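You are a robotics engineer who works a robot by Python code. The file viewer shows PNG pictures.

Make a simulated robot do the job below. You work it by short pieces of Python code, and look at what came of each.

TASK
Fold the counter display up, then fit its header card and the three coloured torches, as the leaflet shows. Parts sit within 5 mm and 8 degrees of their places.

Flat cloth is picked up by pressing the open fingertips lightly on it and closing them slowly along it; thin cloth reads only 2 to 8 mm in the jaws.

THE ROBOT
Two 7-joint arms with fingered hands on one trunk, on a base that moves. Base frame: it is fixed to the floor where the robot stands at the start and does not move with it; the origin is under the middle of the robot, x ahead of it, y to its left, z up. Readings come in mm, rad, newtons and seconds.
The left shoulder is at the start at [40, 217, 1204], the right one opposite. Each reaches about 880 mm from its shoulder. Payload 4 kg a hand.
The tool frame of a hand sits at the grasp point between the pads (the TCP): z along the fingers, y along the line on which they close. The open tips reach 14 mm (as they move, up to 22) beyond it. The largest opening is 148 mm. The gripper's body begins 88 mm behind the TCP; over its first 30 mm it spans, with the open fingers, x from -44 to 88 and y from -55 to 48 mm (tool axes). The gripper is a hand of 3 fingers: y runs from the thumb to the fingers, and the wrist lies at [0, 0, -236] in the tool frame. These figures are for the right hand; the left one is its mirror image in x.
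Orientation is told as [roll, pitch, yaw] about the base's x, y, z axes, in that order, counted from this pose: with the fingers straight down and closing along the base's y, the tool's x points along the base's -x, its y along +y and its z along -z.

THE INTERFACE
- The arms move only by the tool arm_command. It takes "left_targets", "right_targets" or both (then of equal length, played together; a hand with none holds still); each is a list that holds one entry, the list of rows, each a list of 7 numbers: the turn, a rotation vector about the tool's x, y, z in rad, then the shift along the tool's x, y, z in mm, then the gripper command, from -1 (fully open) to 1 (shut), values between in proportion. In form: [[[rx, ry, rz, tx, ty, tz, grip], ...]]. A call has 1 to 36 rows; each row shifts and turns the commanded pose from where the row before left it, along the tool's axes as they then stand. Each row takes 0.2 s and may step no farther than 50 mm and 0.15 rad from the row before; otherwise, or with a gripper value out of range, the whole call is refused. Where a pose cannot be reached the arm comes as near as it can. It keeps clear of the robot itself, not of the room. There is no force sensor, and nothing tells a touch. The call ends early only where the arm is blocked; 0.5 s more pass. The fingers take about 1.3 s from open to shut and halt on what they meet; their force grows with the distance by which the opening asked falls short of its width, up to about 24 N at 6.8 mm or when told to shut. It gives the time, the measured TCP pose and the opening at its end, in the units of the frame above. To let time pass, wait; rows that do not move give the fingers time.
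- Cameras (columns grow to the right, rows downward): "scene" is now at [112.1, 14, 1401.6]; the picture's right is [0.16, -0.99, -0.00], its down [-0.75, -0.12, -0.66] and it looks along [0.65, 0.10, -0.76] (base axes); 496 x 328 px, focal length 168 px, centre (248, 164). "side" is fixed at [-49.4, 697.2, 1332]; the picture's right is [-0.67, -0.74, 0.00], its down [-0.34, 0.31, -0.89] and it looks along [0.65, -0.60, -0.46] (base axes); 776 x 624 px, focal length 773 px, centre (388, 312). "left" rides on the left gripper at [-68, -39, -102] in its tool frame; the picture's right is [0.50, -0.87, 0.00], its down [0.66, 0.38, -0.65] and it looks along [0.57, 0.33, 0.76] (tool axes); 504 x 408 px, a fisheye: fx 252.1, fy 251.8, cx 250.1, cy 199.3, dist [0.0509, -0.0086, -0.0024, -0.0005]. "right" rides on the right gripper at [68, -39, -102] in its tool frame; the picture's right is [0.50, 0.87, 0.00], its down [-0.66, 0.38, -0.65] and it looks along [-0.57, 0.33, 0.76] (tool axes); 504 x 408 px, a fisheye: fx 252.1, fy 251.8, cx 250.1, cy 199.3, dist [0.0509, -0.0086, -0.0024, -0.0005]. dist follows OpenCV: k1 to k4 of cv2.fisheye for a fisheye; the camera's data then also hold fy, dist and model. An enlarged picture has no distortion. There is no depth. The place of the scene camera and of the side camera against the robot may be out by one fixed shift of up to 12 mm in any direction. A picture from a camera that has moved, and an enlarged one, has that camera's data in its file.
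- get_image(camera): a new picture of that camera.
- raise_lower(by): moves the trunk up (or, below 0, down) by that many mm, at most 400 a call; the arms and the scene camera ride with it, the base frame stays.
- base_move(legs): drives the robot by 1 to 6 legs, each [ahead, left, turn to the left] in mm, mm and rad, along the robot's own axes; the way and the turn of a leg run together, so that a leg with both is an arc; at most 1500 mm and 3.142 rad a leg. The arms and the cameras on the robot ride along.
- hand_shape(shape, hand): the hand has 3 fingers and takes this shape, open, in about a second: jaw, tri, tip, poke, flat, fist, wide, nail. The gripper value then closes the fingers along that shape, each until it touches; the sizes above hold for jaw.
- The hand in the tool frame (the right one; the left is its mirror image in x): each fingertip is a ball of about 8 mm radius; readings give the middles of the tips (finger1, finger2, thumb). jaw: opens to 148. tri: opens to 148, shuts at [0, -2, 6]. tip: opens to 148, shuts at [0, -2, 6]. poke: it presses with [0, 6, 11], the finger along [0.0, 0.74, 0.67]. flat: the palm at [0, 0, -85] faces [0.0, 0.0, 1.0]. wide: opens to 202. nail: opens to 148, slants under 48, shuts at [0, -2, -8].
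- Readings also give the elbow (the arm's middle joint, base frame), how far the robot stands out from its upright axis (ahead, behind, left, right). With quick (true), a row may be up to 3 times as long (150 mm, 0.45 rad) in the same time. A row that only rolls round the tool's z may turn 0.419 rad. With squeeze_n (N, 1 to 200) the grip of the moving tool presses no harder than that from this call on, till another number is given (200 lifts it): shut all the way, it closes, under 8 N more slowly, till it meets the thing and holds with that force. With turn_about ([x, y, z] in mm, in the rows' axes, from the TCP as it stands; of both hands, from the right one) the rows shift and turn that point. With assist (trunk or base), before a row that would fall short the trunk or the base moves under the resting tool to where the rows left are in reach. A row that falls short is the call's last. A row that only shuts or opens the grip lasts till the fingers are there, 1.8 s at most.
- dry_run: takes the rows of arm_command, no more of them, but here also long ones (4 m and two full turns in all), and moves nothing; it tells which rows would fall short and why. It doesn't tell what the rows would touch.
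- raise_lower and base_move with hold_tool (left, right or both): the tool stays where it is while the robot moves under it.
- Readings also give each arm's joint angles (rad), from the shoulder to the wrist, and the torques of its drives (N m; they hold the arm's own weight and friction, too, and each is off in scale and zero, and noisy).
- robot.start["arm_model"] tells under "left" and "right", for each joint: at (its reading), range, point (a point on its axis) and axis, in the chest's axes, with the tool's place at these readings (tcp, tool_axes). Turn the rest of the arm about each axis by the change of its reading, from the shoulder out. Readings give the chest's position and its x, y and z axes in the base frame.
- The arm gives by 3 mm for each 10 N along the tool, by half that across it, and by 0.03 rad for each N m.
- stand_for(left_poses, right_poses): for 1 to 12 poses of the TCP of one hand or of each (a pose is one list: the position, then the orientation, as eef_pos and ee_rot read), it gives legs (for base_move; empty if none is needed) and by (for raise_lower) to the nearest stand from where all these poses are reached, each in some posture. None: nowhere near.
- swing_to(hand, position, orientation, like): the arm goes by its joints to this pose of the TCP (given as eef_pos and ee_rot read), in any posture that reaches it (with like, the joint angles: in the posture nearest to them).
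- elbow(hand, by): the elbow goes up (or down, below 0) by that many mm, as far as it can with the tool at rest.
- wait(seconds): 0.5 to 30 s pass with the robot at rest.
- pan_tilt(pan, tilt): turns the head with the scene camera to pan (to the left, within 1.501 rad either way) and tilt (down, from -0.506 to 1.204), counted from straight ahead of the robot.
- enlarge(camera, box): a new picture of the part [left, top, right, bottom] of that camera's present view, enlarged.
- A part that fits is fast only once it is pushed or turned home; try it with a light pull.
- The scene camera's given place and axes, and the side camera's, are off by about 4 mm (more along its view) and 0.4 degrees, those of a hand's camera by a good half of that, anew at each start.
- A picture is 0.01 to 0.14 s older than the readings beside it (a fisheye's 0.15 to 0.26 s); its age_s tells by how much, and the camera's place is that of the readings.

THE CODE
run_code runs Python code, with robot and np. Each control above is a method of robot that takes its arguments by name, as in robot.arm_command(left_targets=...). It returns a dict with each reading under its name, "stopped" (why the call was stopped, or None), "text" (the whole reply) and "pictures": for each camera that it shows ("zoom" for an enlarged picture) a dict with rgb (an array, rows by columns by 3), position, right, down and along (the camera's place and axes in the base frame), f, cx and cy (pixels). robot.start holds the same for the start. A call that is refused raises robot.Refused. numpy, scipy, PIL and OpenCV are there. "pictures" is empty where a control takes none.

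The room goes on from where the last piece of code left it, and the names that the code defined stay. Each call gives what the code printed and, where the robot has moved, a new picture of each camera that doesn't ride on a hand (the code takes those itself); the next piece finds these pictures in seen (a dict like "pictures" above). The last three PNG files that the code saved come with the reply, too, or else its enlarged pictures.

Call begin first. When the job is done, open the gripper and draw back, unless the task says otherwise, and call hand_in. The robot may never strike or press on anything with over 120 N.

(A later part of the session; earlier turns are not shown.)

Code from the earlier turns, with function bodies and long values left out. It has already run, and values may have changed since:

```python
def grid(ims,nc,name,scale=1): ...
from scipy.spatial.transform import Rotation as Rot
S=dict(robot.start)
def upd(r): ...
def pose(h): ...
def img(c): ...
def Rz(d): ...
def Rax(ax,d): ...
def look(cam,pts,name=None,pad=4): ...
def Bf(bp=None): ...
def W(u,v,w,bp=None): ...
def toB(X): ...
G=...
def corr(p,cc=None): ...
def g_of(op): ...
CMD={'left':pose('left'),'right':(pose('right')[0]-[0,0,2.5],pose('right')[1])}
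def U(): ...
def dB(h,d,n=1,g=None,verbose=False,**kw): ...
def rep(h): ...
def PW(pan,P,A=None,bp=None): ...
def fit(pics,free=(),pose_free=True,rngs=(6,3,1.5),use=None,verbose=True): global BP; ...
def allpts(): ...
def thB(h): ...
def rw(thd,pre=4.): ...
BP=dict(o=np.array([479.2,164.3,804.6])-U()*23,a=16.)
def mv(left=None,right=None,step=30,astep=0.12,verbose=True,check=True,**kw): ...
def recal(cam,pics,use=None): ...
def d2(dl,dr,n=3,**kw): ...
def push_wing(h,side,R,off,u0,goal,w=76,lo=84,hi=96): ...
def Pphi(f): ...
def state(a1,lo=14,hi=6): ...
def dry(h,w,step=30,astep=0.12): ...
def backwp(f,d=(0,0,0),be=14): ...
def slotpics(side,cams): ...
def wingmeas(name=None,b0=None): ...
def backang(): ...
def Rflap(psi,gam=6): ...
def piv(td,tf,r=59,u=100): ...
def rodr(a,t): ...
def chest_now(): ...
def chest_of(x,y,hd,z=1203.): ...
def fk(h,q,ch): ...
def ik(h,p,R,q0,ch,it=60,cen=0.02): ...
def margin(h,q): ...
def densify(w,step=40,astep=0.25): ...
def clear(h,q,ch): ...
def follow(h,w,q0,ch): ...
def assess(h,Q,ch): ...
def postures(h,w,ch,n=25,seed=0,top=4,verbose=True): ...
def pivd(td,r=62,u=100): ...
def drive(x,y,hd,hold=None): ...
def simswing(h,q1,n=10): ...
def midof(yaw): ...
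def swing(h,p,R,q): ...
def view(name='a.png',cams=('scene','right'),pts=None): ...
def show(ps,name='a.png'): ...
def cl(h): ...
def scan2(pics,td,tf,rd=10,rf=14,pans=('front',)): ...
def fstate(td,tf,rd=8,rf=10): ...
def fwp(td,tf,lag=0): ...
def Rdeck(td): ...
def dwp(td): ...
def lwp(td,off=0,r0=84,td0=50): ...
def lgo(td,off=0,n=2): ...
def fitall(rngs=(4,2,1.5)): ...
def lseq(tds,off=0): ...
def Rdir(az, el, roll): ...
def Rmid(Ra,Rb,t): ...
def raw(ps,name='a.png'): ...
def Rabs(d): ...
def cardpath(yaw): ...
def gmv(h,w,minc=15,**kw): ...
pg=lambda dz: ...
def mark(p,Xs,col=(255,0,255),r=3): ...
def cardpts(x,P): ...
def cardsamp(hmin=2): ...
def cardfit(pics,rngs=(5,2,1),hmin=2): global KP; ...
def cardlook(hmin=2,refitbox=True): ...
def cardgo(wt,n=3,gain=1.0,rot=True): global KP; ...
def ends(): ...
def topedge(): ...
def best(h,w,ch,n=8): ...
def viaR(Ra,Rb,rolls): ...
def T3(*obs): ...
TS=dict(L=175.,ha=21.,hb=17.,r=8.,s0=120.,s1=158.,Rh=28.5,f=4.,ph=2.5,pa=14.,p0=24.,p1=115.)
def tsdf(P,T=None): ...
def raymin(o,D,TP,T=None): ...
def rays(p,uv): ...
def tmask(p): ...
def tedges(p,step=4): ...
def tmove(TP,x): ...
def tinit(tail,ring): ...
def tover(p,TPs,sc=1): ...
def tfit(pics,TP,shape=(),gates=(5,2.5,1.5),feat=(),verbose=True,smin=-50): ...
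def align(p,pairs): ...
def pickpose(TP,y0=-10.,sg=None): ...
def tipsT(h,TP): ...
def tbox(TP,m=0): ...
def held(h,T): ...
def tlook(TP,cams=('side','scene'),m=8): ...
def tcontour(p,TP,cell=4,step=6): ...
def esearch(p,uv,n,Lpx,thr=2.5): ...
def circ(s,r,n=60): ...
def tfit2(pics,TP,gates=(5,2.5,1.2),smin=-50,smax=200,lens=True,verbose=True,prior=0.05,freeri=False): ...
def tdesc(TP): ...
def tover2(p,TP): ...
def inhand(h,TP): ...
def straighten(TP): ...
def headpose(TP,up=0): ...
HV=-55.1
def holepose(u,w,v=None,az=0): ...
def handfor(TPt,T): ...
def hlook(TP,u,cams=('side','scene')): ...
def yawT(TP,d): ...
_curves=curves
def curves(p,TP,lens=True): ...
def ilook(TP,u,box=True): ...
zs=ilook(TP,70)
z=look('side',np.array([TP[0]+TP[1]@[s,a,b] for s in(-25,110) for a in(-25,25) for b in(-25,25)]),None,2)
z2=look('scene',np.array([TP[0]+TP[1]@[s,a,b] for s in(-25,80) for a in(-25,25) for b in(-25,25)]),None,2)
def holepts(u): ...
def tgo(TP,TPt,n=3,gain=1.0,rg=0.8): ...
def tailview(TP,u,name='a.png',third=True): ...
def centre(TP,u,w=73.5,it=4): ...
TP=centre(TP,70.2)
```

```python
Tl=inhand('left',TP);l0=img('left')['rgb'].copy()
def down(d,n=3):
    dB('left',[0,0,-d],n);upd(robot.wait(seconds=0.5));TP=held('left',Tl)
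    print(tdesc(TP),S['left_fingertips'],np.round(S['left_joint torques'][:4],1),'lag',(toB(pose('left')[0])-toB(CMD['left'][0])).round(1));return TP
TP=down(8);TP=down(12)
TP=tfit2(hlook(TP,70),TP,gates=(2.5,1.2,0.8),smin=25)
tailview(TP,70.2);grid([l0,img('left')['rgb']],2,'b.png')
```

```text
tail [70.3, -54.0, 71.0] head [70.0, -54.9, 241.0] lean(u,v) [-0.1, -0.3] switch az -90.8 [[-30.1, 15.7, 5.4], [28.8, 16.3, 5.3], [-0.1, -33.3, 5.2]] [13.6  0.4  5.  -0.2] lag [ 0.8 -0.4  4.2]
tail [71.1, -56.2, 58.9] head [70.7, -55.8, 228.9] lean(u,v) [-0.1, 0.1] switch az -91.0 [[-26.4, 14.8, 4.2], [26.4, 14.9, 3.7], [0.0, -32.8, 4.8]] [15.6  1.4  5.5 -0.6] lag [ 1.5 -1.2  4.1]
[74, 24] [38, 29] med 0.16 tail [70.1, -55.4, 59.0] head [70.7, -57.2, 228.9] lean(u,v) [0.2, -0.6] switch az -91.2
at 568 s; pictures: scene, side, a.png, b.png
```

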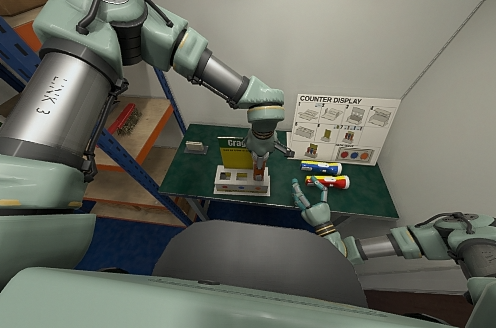

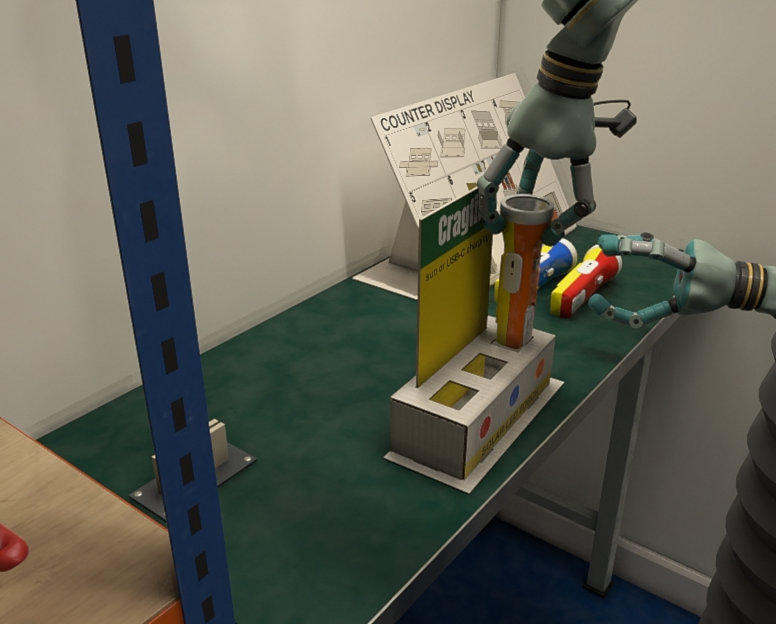

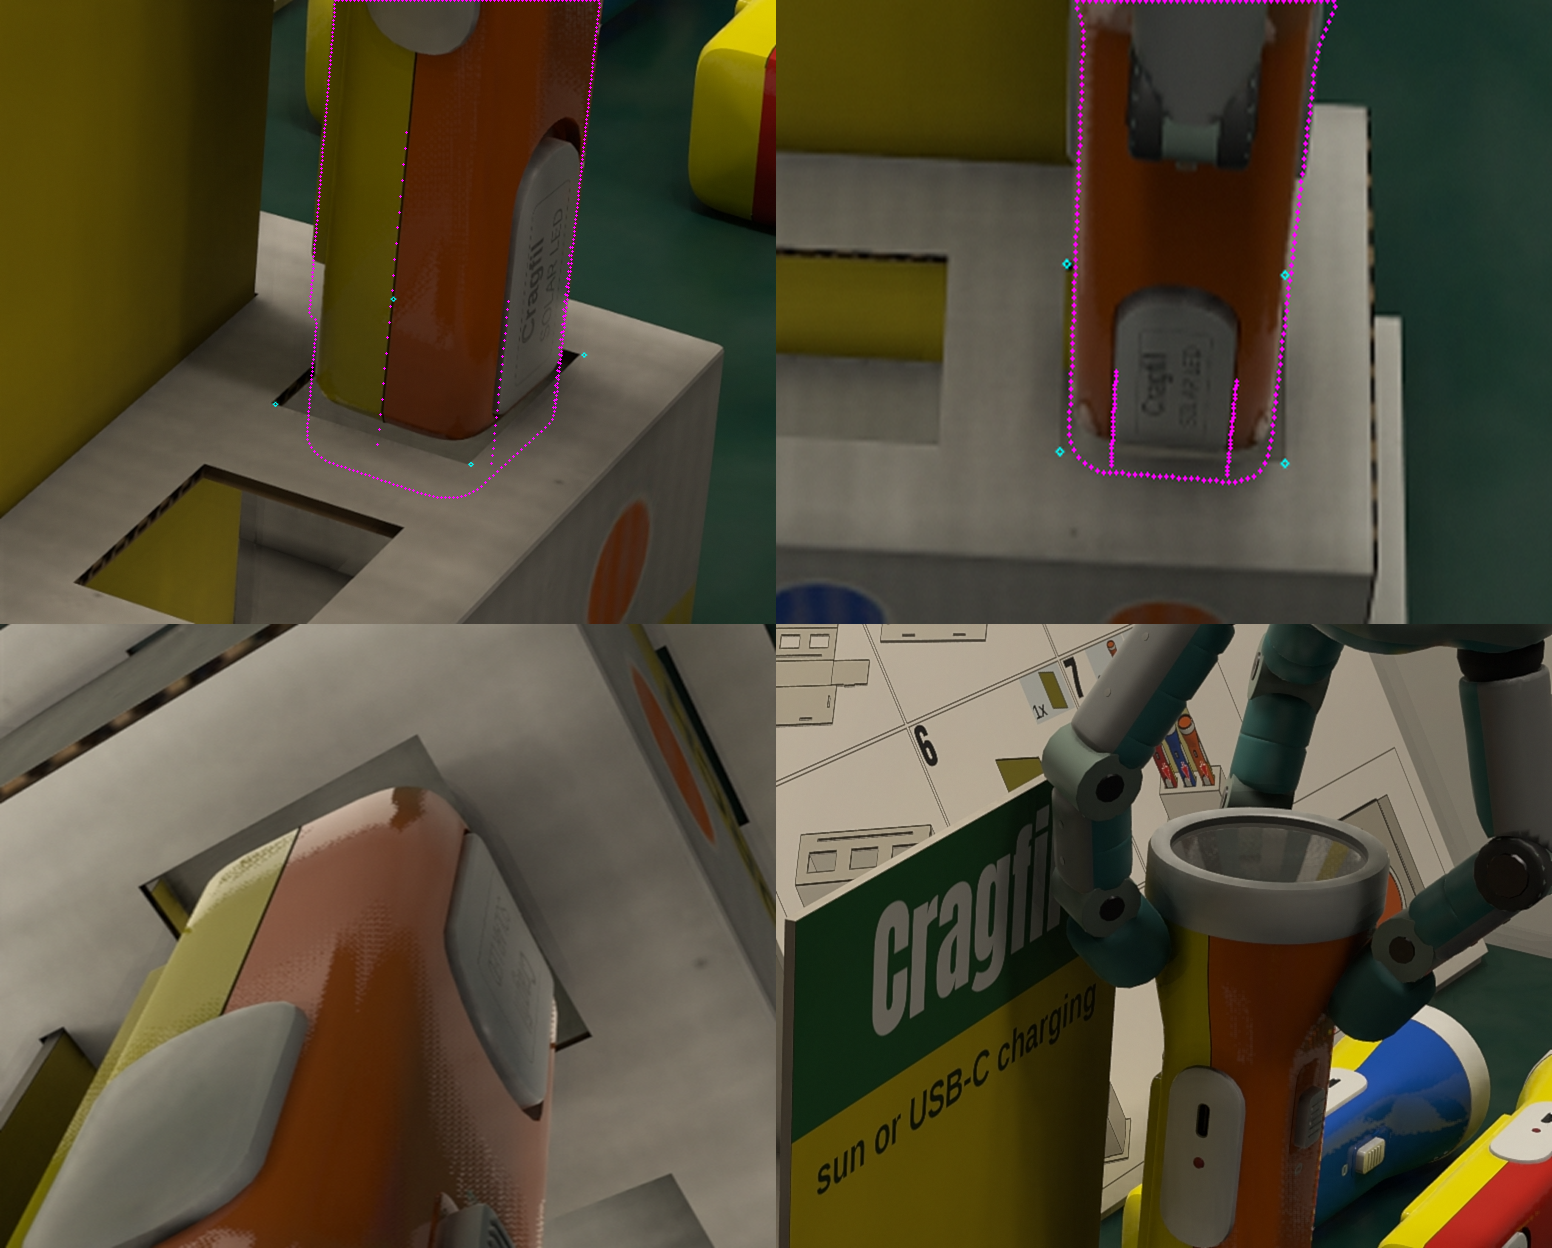

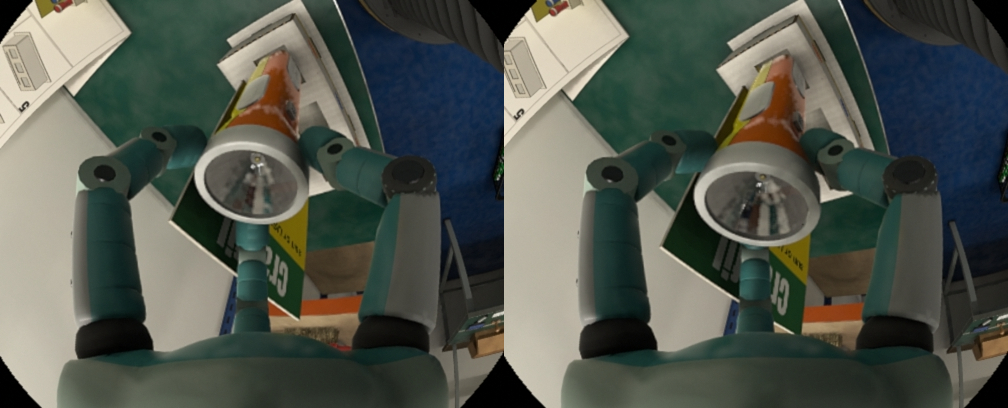

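```python
TPc=(TP[0]+[0,0,12],TP[1]);TPc=tfit2(hlook(TPc,70),TPc,gates=(2.5,1.2,0.8))
hp_=holepts(70.2)
za=look('side',hp_,None,4);zb=look('left',hp_,None,3);zc=look('scene',hp_,None,2)
Tl=inhand('left',TPc)
TP=down(-6)
zd=look('left',hp_,None,3)
raw([za,zb,zc,zd])
TP=tfit2(hlook(TP,70),TP,gates=(2.5,1.2,0.8));print(tipsT('left',TP))
```

```text
[137, 39] [108, 60] med 0.16 tail [69.3, -55.9, 72.1] head [69.5, -58.4, 242.1] lean(u,v) [0.1, -0.8] switch az -91.4
tail [68.5, -55.3, 73.3] head [68.8, -58.4, 243.3] lean(u,v) [0.1, -1.0] switch az -91.2 [[-26.1, 14.5, 3.9], [27.3, 12.5, 3.5], [-0.1, -33.9, 5.2]] [17.8  1.3  6.8 -1.2] lag [ 0.8 -1.2 -0.7]
[132, 39] [88, 71] med 0.17 tail [69.9, -52.1, 73.2] head [68.2, -60.5, 243.0] lean(u,v) [-0.6, -2.8] switch az -90.8
[[147.0, -27.6, 19.0], [148.0, 25.8, 18.5], [137.8, -0.1, -27.7]]
at 570 s; pictures: scene, side, a.png
```

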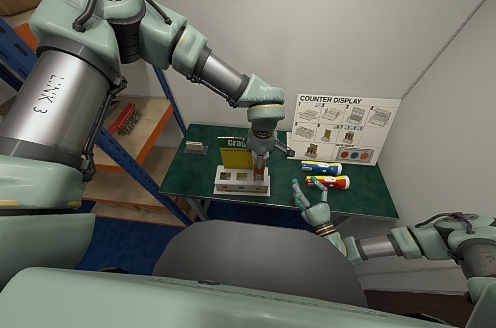

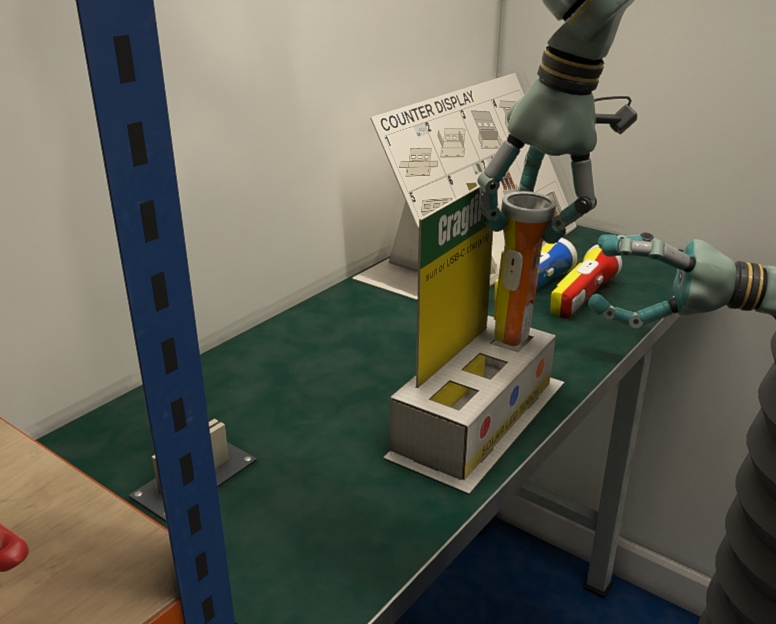

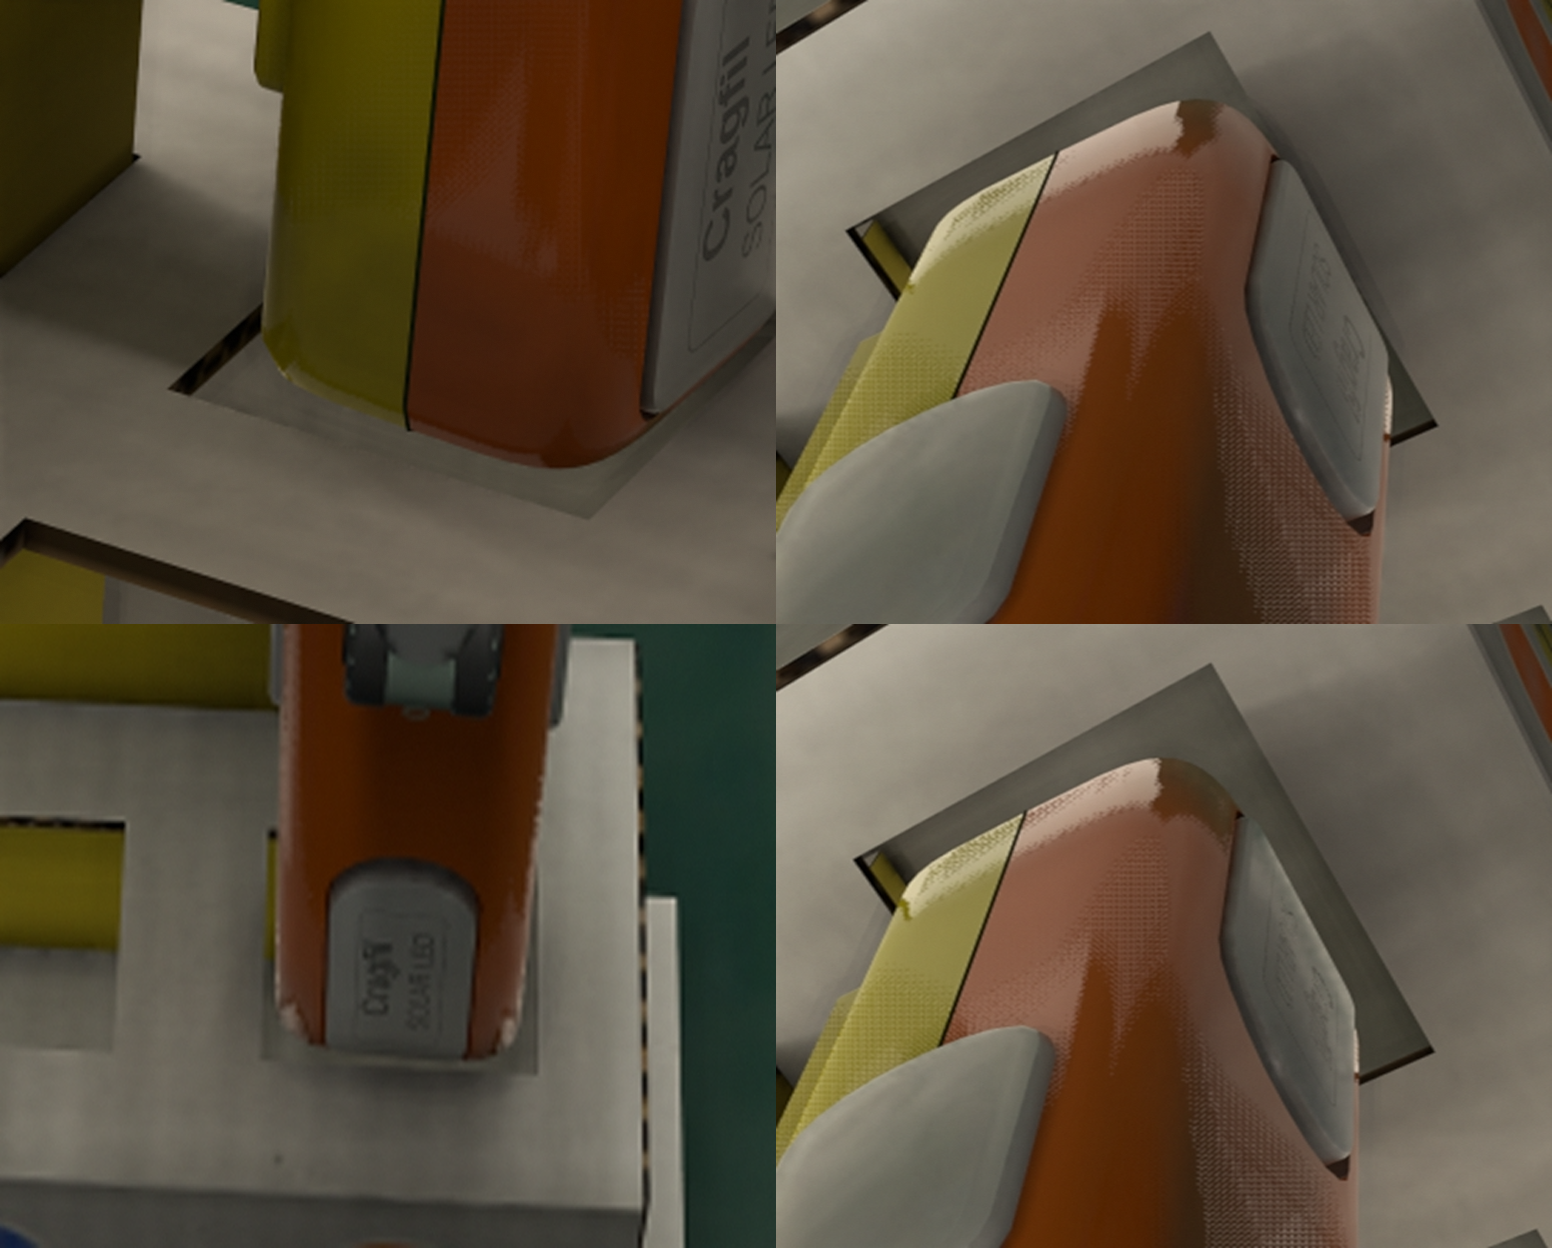

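```python
def holepose(u,w,v=None,az=0,lean=0): 
    M=Rax([1,0,0],lean)@Rz(az)@np.array([[0,-1,0],[0,0,1],[1,0,0.]]);return W(u,HV if v is None else v,w),Bf()@M
print(tdesc(holepose(70,70,lean=1.2)))
def centre(TP,u,w=75,v=-54.3,lean=0,it=5,tol=0.6):
    for i in range(it):
        t=toB(TP[0]);M=Bf().T@TP[1];az=np.degrees(np.arctan2(-M[1,2],-M[0,2]))
        if abs(t[0]-u)<0.9 and abs(t[1]-v)<tol and abs(az+90)<1.2 and abs(np.degrees(M[1,0])+lean)<0.7: break
        TP=tgo(TP,holepose(u,w,v,0,lean),2,0.7)
        TP=tfit2(hlook(TP,u),TP,gates=(2.5,1.2,0.8))
    return TP
TP=centre(TP,70.0,lean=1.3)
raw([look('side',hp_,None,4),look('left',hp_,None,3)])
```

```text
tail [70.0, -55.1, 70.0] head [70.0, -58.7, 240.0] lean(u,v) [-0.0, -1.2] switch az -90.0
[133, 48] [82, 63] med 0.17 tail [68.1, -54.7, 77.3] head [69.5, -59.3, 247.2] lean(u,v) [0.5, -1.5] switch az -90.1
[130, 42] [80, 63] med 0.17 tail [67.7, -55.0, 74.1] head [69.3, -57.8, 244.1] lean(u,v) [0.5, -1.0] switch az -90.0
[131, 54] [81, 60] med 0.18 tail [71.2, -55.5, 74.9] head [71.4, -58.3, 244.9] lean(u,v) [0.1, -0.9] switch az -90.1
[140, 47] [81, 64] med 0.19 tail [70.8, -53.9, 74.4] head [70.5, -57.9, 244.3] lean(u,v) [-0.1, -1.3] switch az -90.2
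at 575 s; pictures: scene, side, a.png
```

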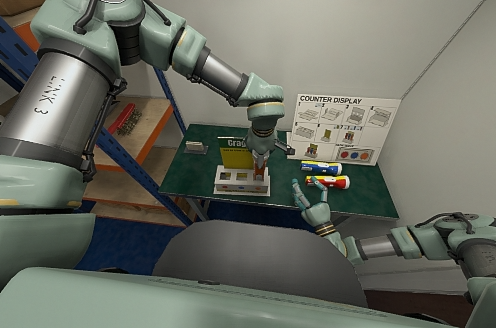

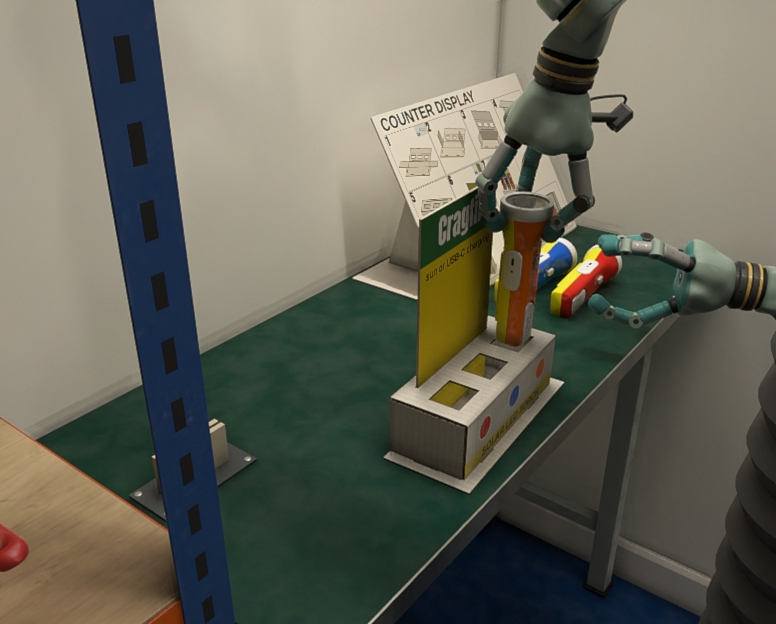

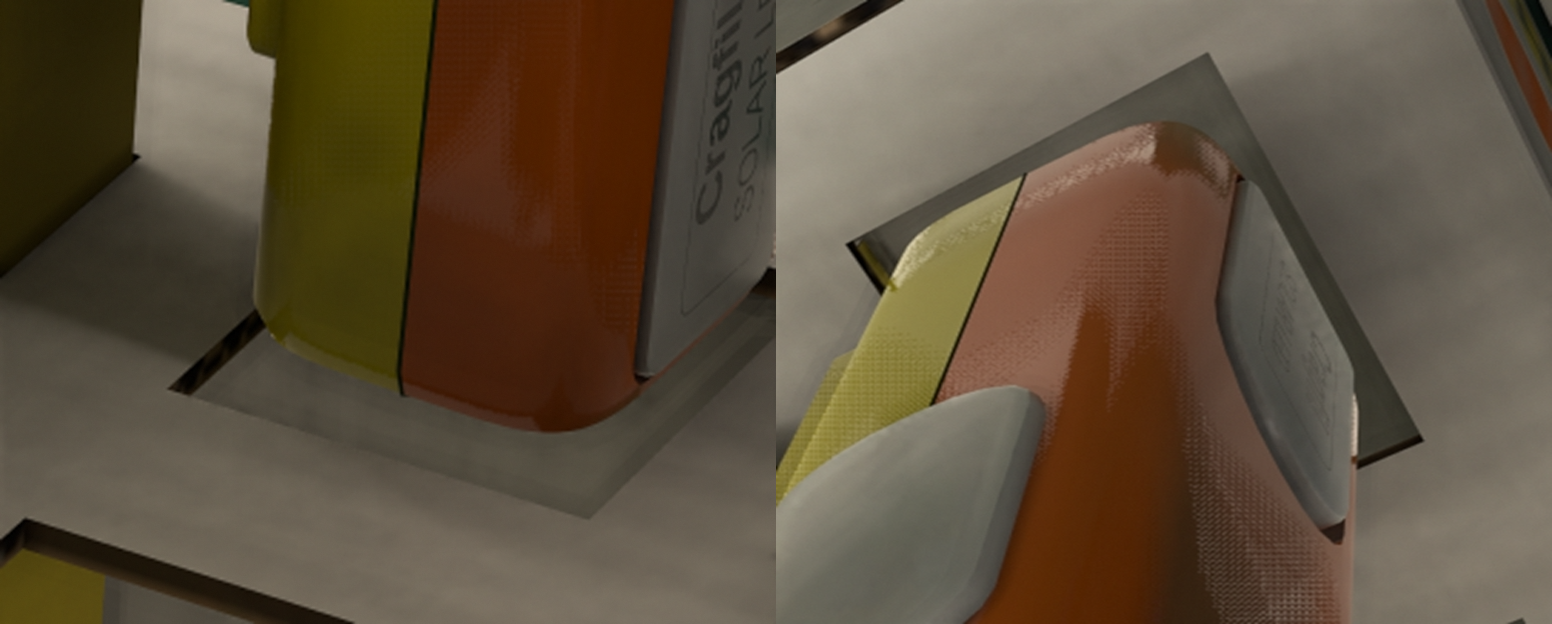

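```python
Tl=inhand('left',TP);print('lag0',(toB(pose('left')[0])-toB(CMD['left'][0])).round(1))
TP=down(5,3)
TP=tfit2(hlook(TP,70),TP,gates=(3,1.2,0.8))
raw([look('side',hp_,None,4),look('left',hp_,None,3)])
```

```text
lag0 [ 0.6 -0.8 -1.8]
tail [70.1, -54.1, 70.4] head [69.9, -58.1, 240.3] lean(u,v) [-0.1, -1.3] switch az -90.2 [[-26.2, 13.6, 4.4], [27.3, 12.5, 3.5], [-0.1, -33.9, 5.2]] [17.7  1.5  6.8 -1.1] lag [-0.1 -1.1 -0.8]
[135, 41] [80, 62] med 0.16 tail [70.2, -53.6, 70.1] head [70.3, -57.7, 240.0] lean(u,v) [0.0, -1.4] switch az -90.4
at 576 s; pictures: scene, side, a.png
```

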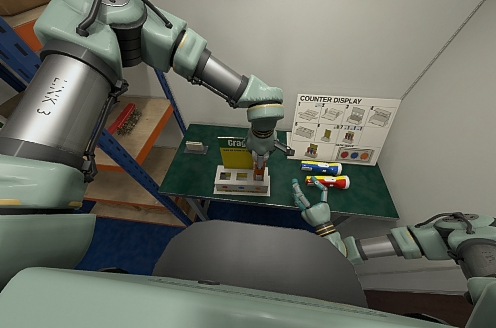

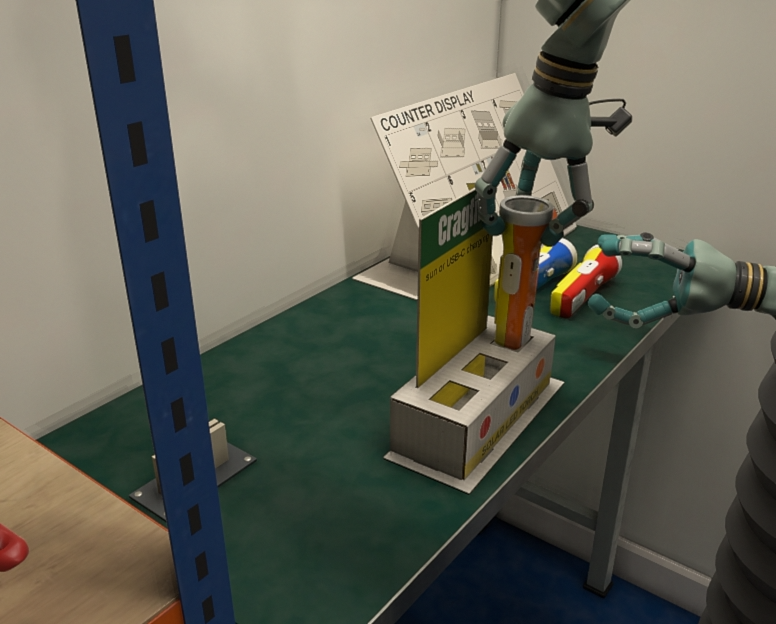

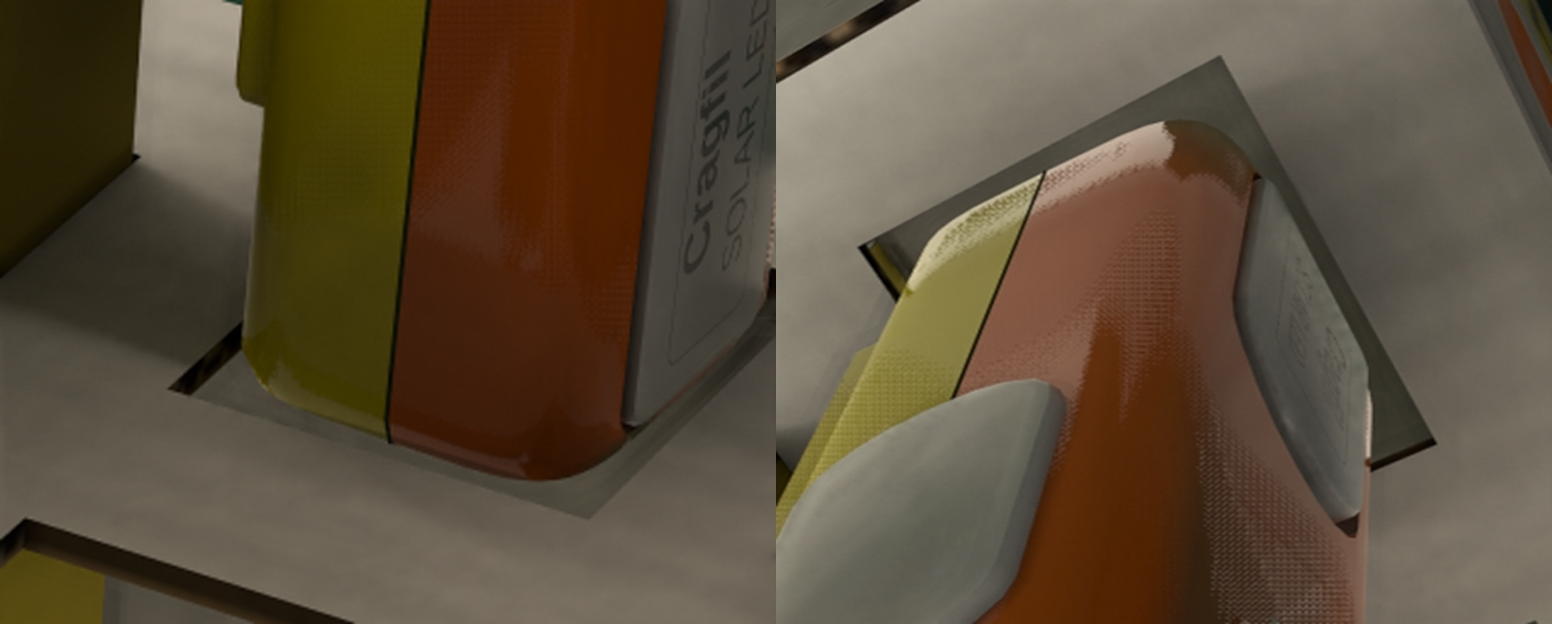

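```python
def descend(wend,step=4,dv=0.012,tq0=None):
    tq0=tq0 or S['left_joint torques'][0]
    while True:
        w=toB(held('left',Tl)[0])[2]
        if w<=wend+0.7: break
        d=min(step,w-wend);dB('left',[0,dv*d,-d],2)
        lag=toB(pose('left')[0])-toB(CMD['left'][0]);tq=S['left_joint torques'][0]
        print(toB(held('left',Tl)[0]).round(1),'lag',lag[2].round(1),'tq',tq)
        if lag[2]>1.8 or tq<tq0-1.8: print('resistance',S['left_fingertips']);return False
    return True
Tl=inhand('left',TP)
descend(36)
upd(robot.wait(seconds=0.5));TP=tfit2(hlook(held('left',Tl),70),held('left',Tl),gates=(2.5,1.2),smin=70-toB(held('left',Tl)[0])[2]+8)
def upper(u): return look('side',np.array([W(u-60,0,120),W(u+60,-100,120),W(u,-14,300),W(u,-100,300)]),None,8)
raw([look('side',hp_,None,10),look('left',hp_,None,10),upper(70),mark(topedge(),np.array([W(-80,-15.7,260)]),r=4)])
```

```text
[ 70.2 -53.2  66. ] lag -0.9 tq 17.12
[ 70.7 -53.8  61.6] lag -1.3 tq 17.34
[ 70.6 -53.   58. ] lag -0.9 tq 17.32
[ 70.5 -51.9  55.1] lag 0.2 tq 17.47
[ 69.9 -52.7  49.3] lag -1.6 tq 17.55
[ 71.5 -52.6  47.7] lag 0.8 tq 17.38
[ 71.5 -52.1  42.9] lag 0.0 tq 17.54
[ 71.8 -52.2  39. ] lag 0.1 tq 17.38
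[ 71.1 -51.7  34.4] lag -1.5 tq 17.5
[119, 27] [71, 13] med 0.11 tail [69.4, -53.2, 33.8] head [71.4, -56.5, 203.8] lean(u,v) [0.7, -1.1] switch az -90.7
at 584 s; pictures: scene, side, a.png
```

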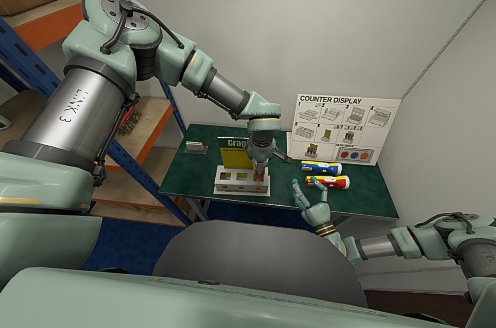

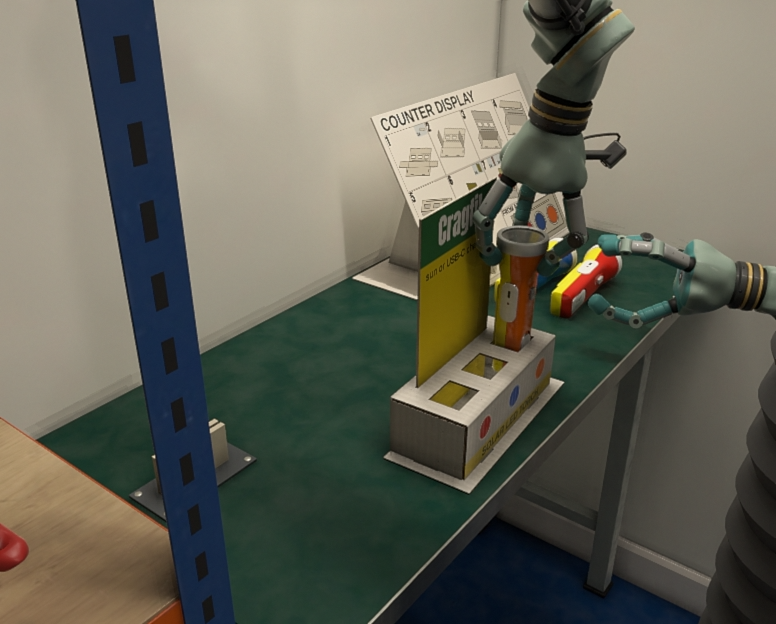

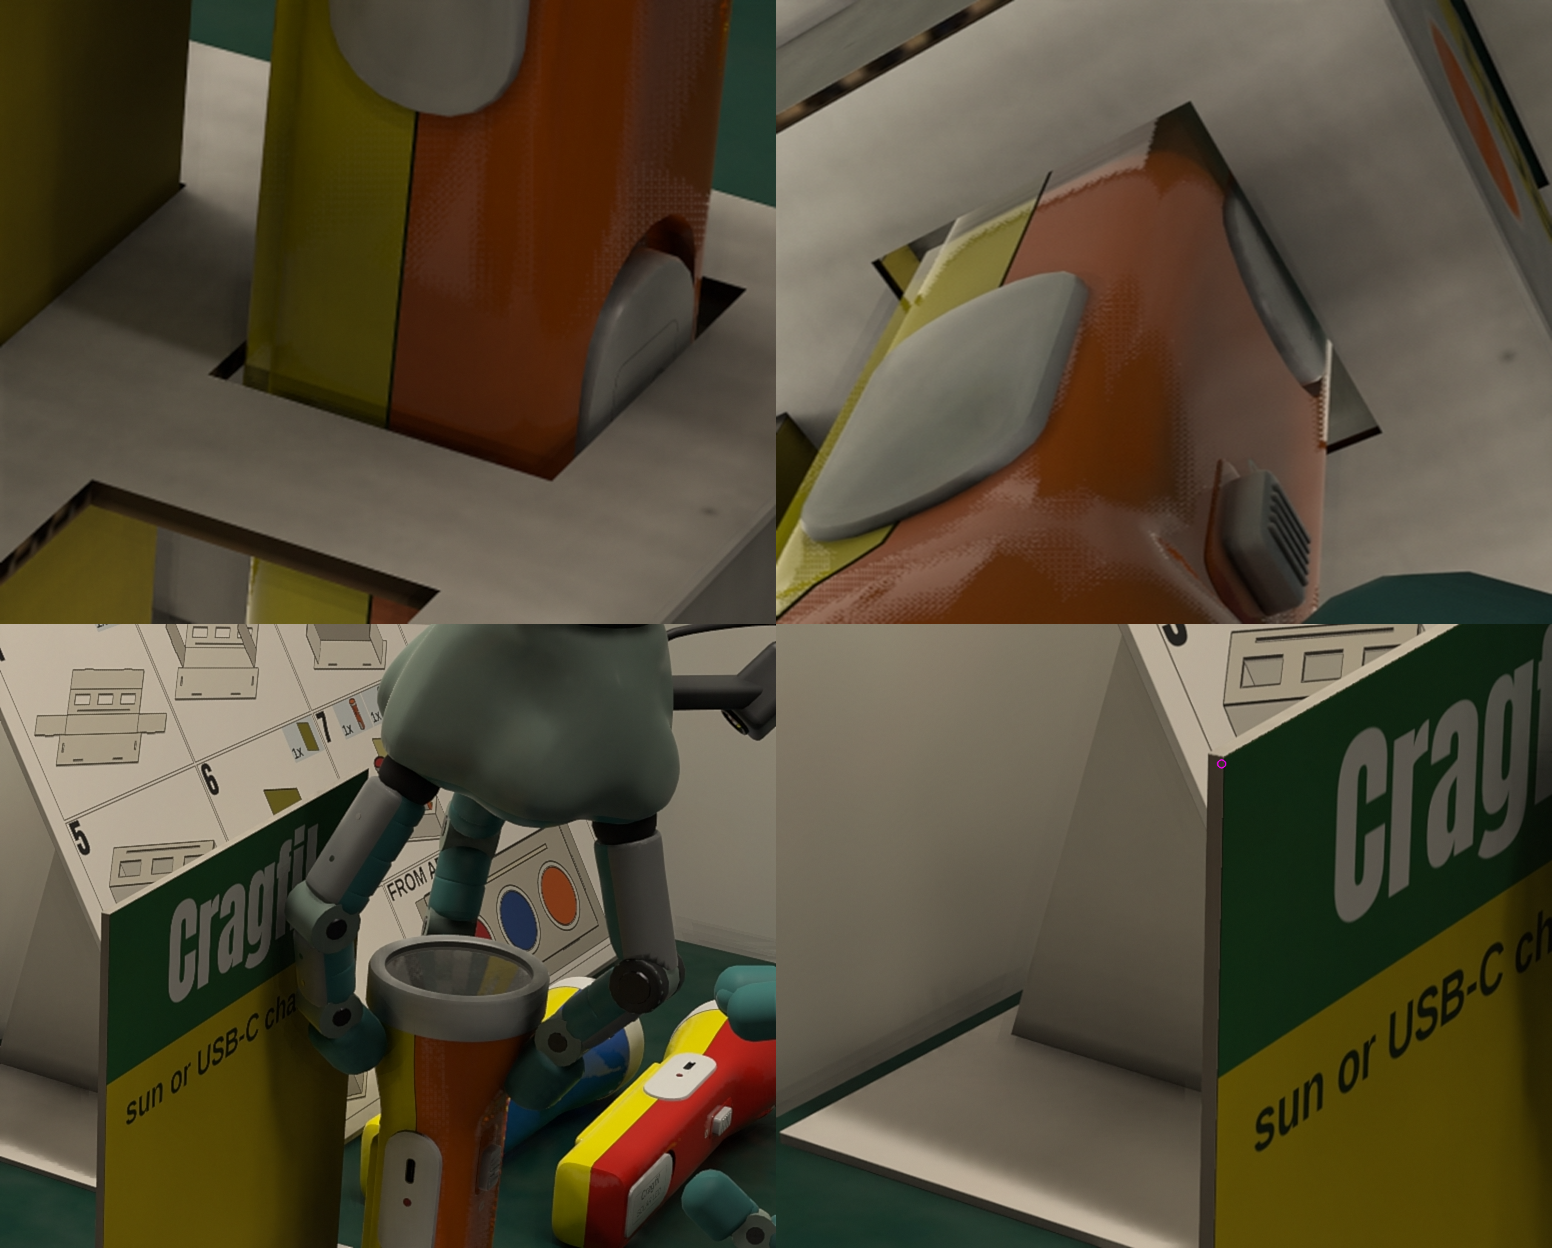

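```python
Tl=inhand('left',TP)
dB('left',[-0.3,-0.8,0],1)
descend(0.5,dv=0.0)
upd(robot.wait(seconds=0.5));TP=tfit2(hlook(held('left',Tl),70),held('left',Tl),gates=(2.5,1.2),smin=78);print(tipsT('left',TP))
raw([look('side',hp_,None,10),look('left',hp_,None,10),upper(70),mark(topedge(),np.array([W(-80,-15.7,260)]),r=4)])
```

```text
[ 68.5 -54.2  27.9] lag -3.4 tq 17.49
[ 69.2 -55.   25.3] lag -2.0 tq 17.53
[ 69.  -53.4  22.5] lag -0.8 tq 17.55
[ 68.6 -54.6  19. ] lag -0.3 tq 17.47
[ 69.1 -54.3  14.2] lag -1.1 tq 17.33
[ 69.9 -54.7   9.8] lag -1.5 tq 17.61
[ 68.3 -53.4   5.7] lag -1.6 tq 17.62
[ 68.7 -53.3   2.5] lag -0.8 tq 17.63
[ 69.9 -53.3   0.5] lag -0.8 tq 15.87
resistance [[-26.5, 13.7, 3.8], [27.3, 12.5, 3.5], [0.1, -32.0, 3.6]]
[87, 27] [54, 15] med 0.16 tail [68.6, -53.7, 2.3] head [70.7, -56.7, 172.2] lean(u,v) [0.7, -1.0] switch az -90.9
[[145.4, -27.4, 19.3], [144.7, 26.4, 18.9], [136.4, -0.1, -25.2]]
at 592 s; pictures: scene, side, a.png
```

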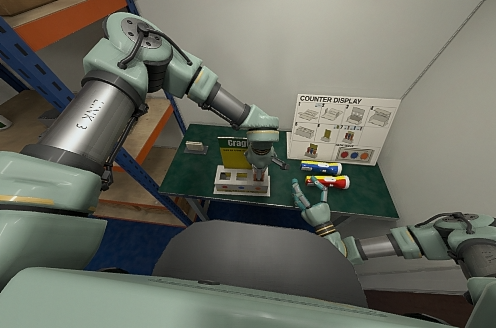

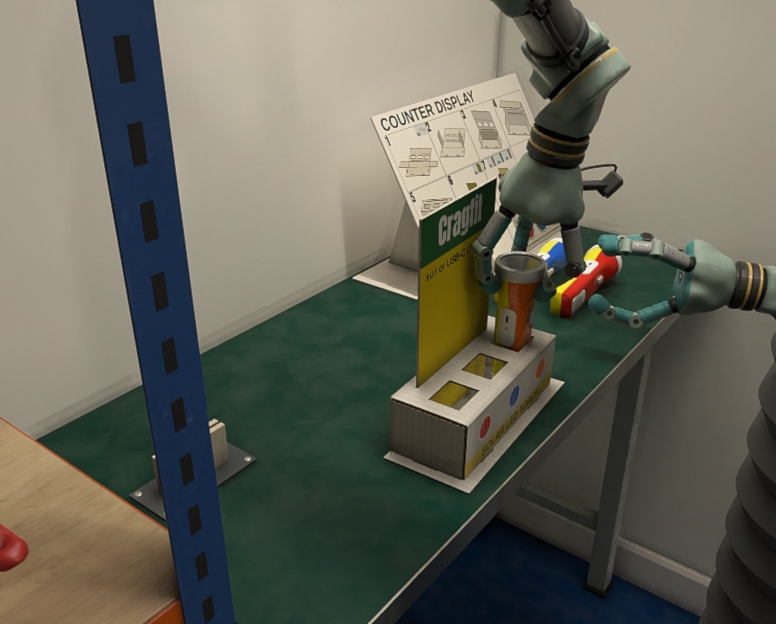

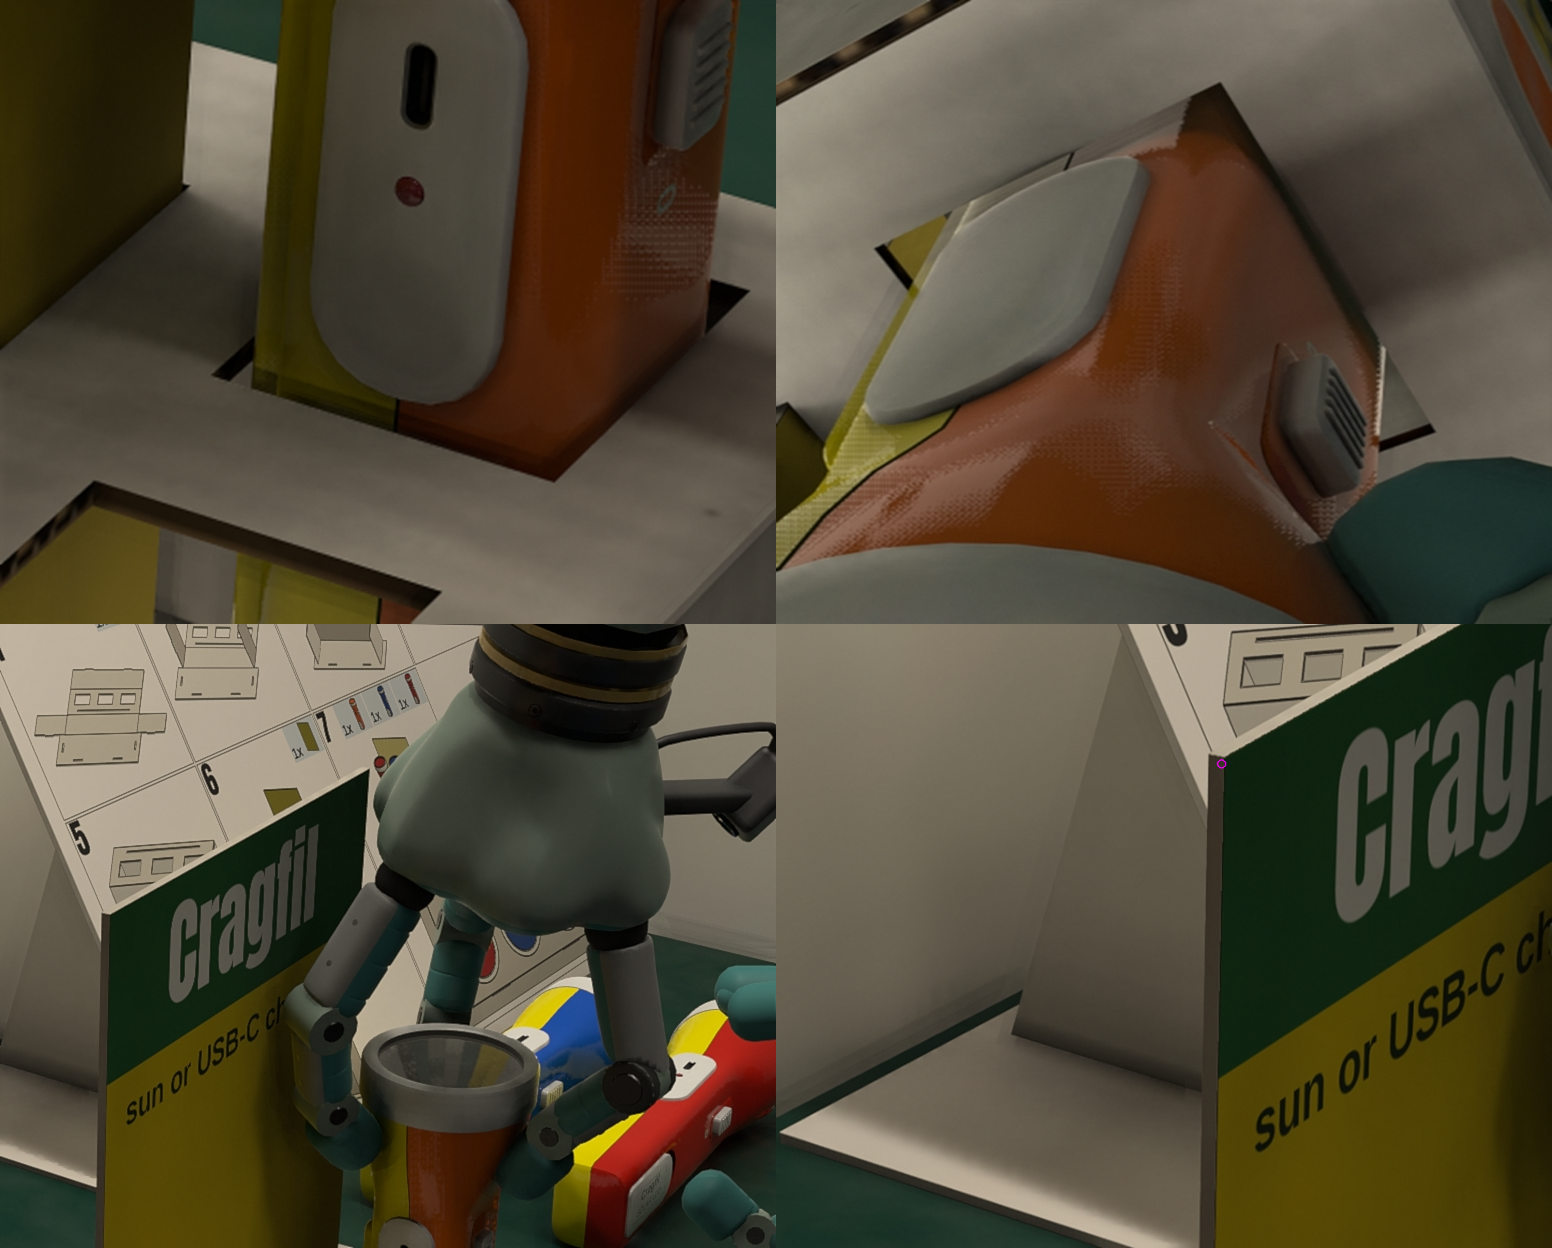

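```python
dB('left',[0,0,1.5],1)
mv(left=[(None,None,g_of(54),3)],verbose=False);print(tipsT('left',TP))
dB('left',[0,-2,0],3,g=g_of(69));upd(robot.wait(seconds=0.5));print(tipsT('left',TP))
TP=tfit2(hlook(TP,70),TP,gates=(3,1.2),smin=78);print(tipsT('left',TP))
u1=upper(70)
dB('left',[0,0,25],4);print(tipsT('left',TP));u2=upper(70)
dB('left',[0,-2,25],3);gmv('left',[(W(60,-85,290),None,None,4)])
upd(robot.wait(seconds=0.5));TP=tfit2(hlook(TP,70),TP,gates=(3,1.2),smin=78);DONE={'orange':TP}
raw([u1,u2,upper(70),tover2(look('scene',np.vstack([tbox(TP,10),allpts()]),None,3),TP)])
```

```text
[[145.4, -26.8, 19.6], [144.3, 29.4, 19.0], [136.5, 2.1, -28.6]]
[[145.8, -36.6, 24.0], [145.0, 35.6, 25.4], [133.8, 1.3, -37.6]]
[95, 15] [50, 22] med 0.13 tail [68.5, -53.8, 1.7] head [69.7, -55.5, 171.7] lean(u,v) [0.4, -0.6] switch az -87.9
[[146.3, -38.6, 21.0], [145.9, 33.4, 26.2], [134.1, 2.6, -38.5]]
[[170.1, -39.4, 20.2], [169.7, 32.6, 25.4], [157.9, 1.8, -39.2]]
left [299.0, 280.6, 1457.4] {} [2.08, 0.21, -2.07, 2.02, -1.82, 1.25, -1.75]
[105, 38] [55, 43] med 0.16 tail [67.9, -53.8, 2.0] head [69.1, -56.0, 172.0] lean(u,v) [0.4, -0.7] switch az -88.2
at 599 s; pictures: scene, side, a.png
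```

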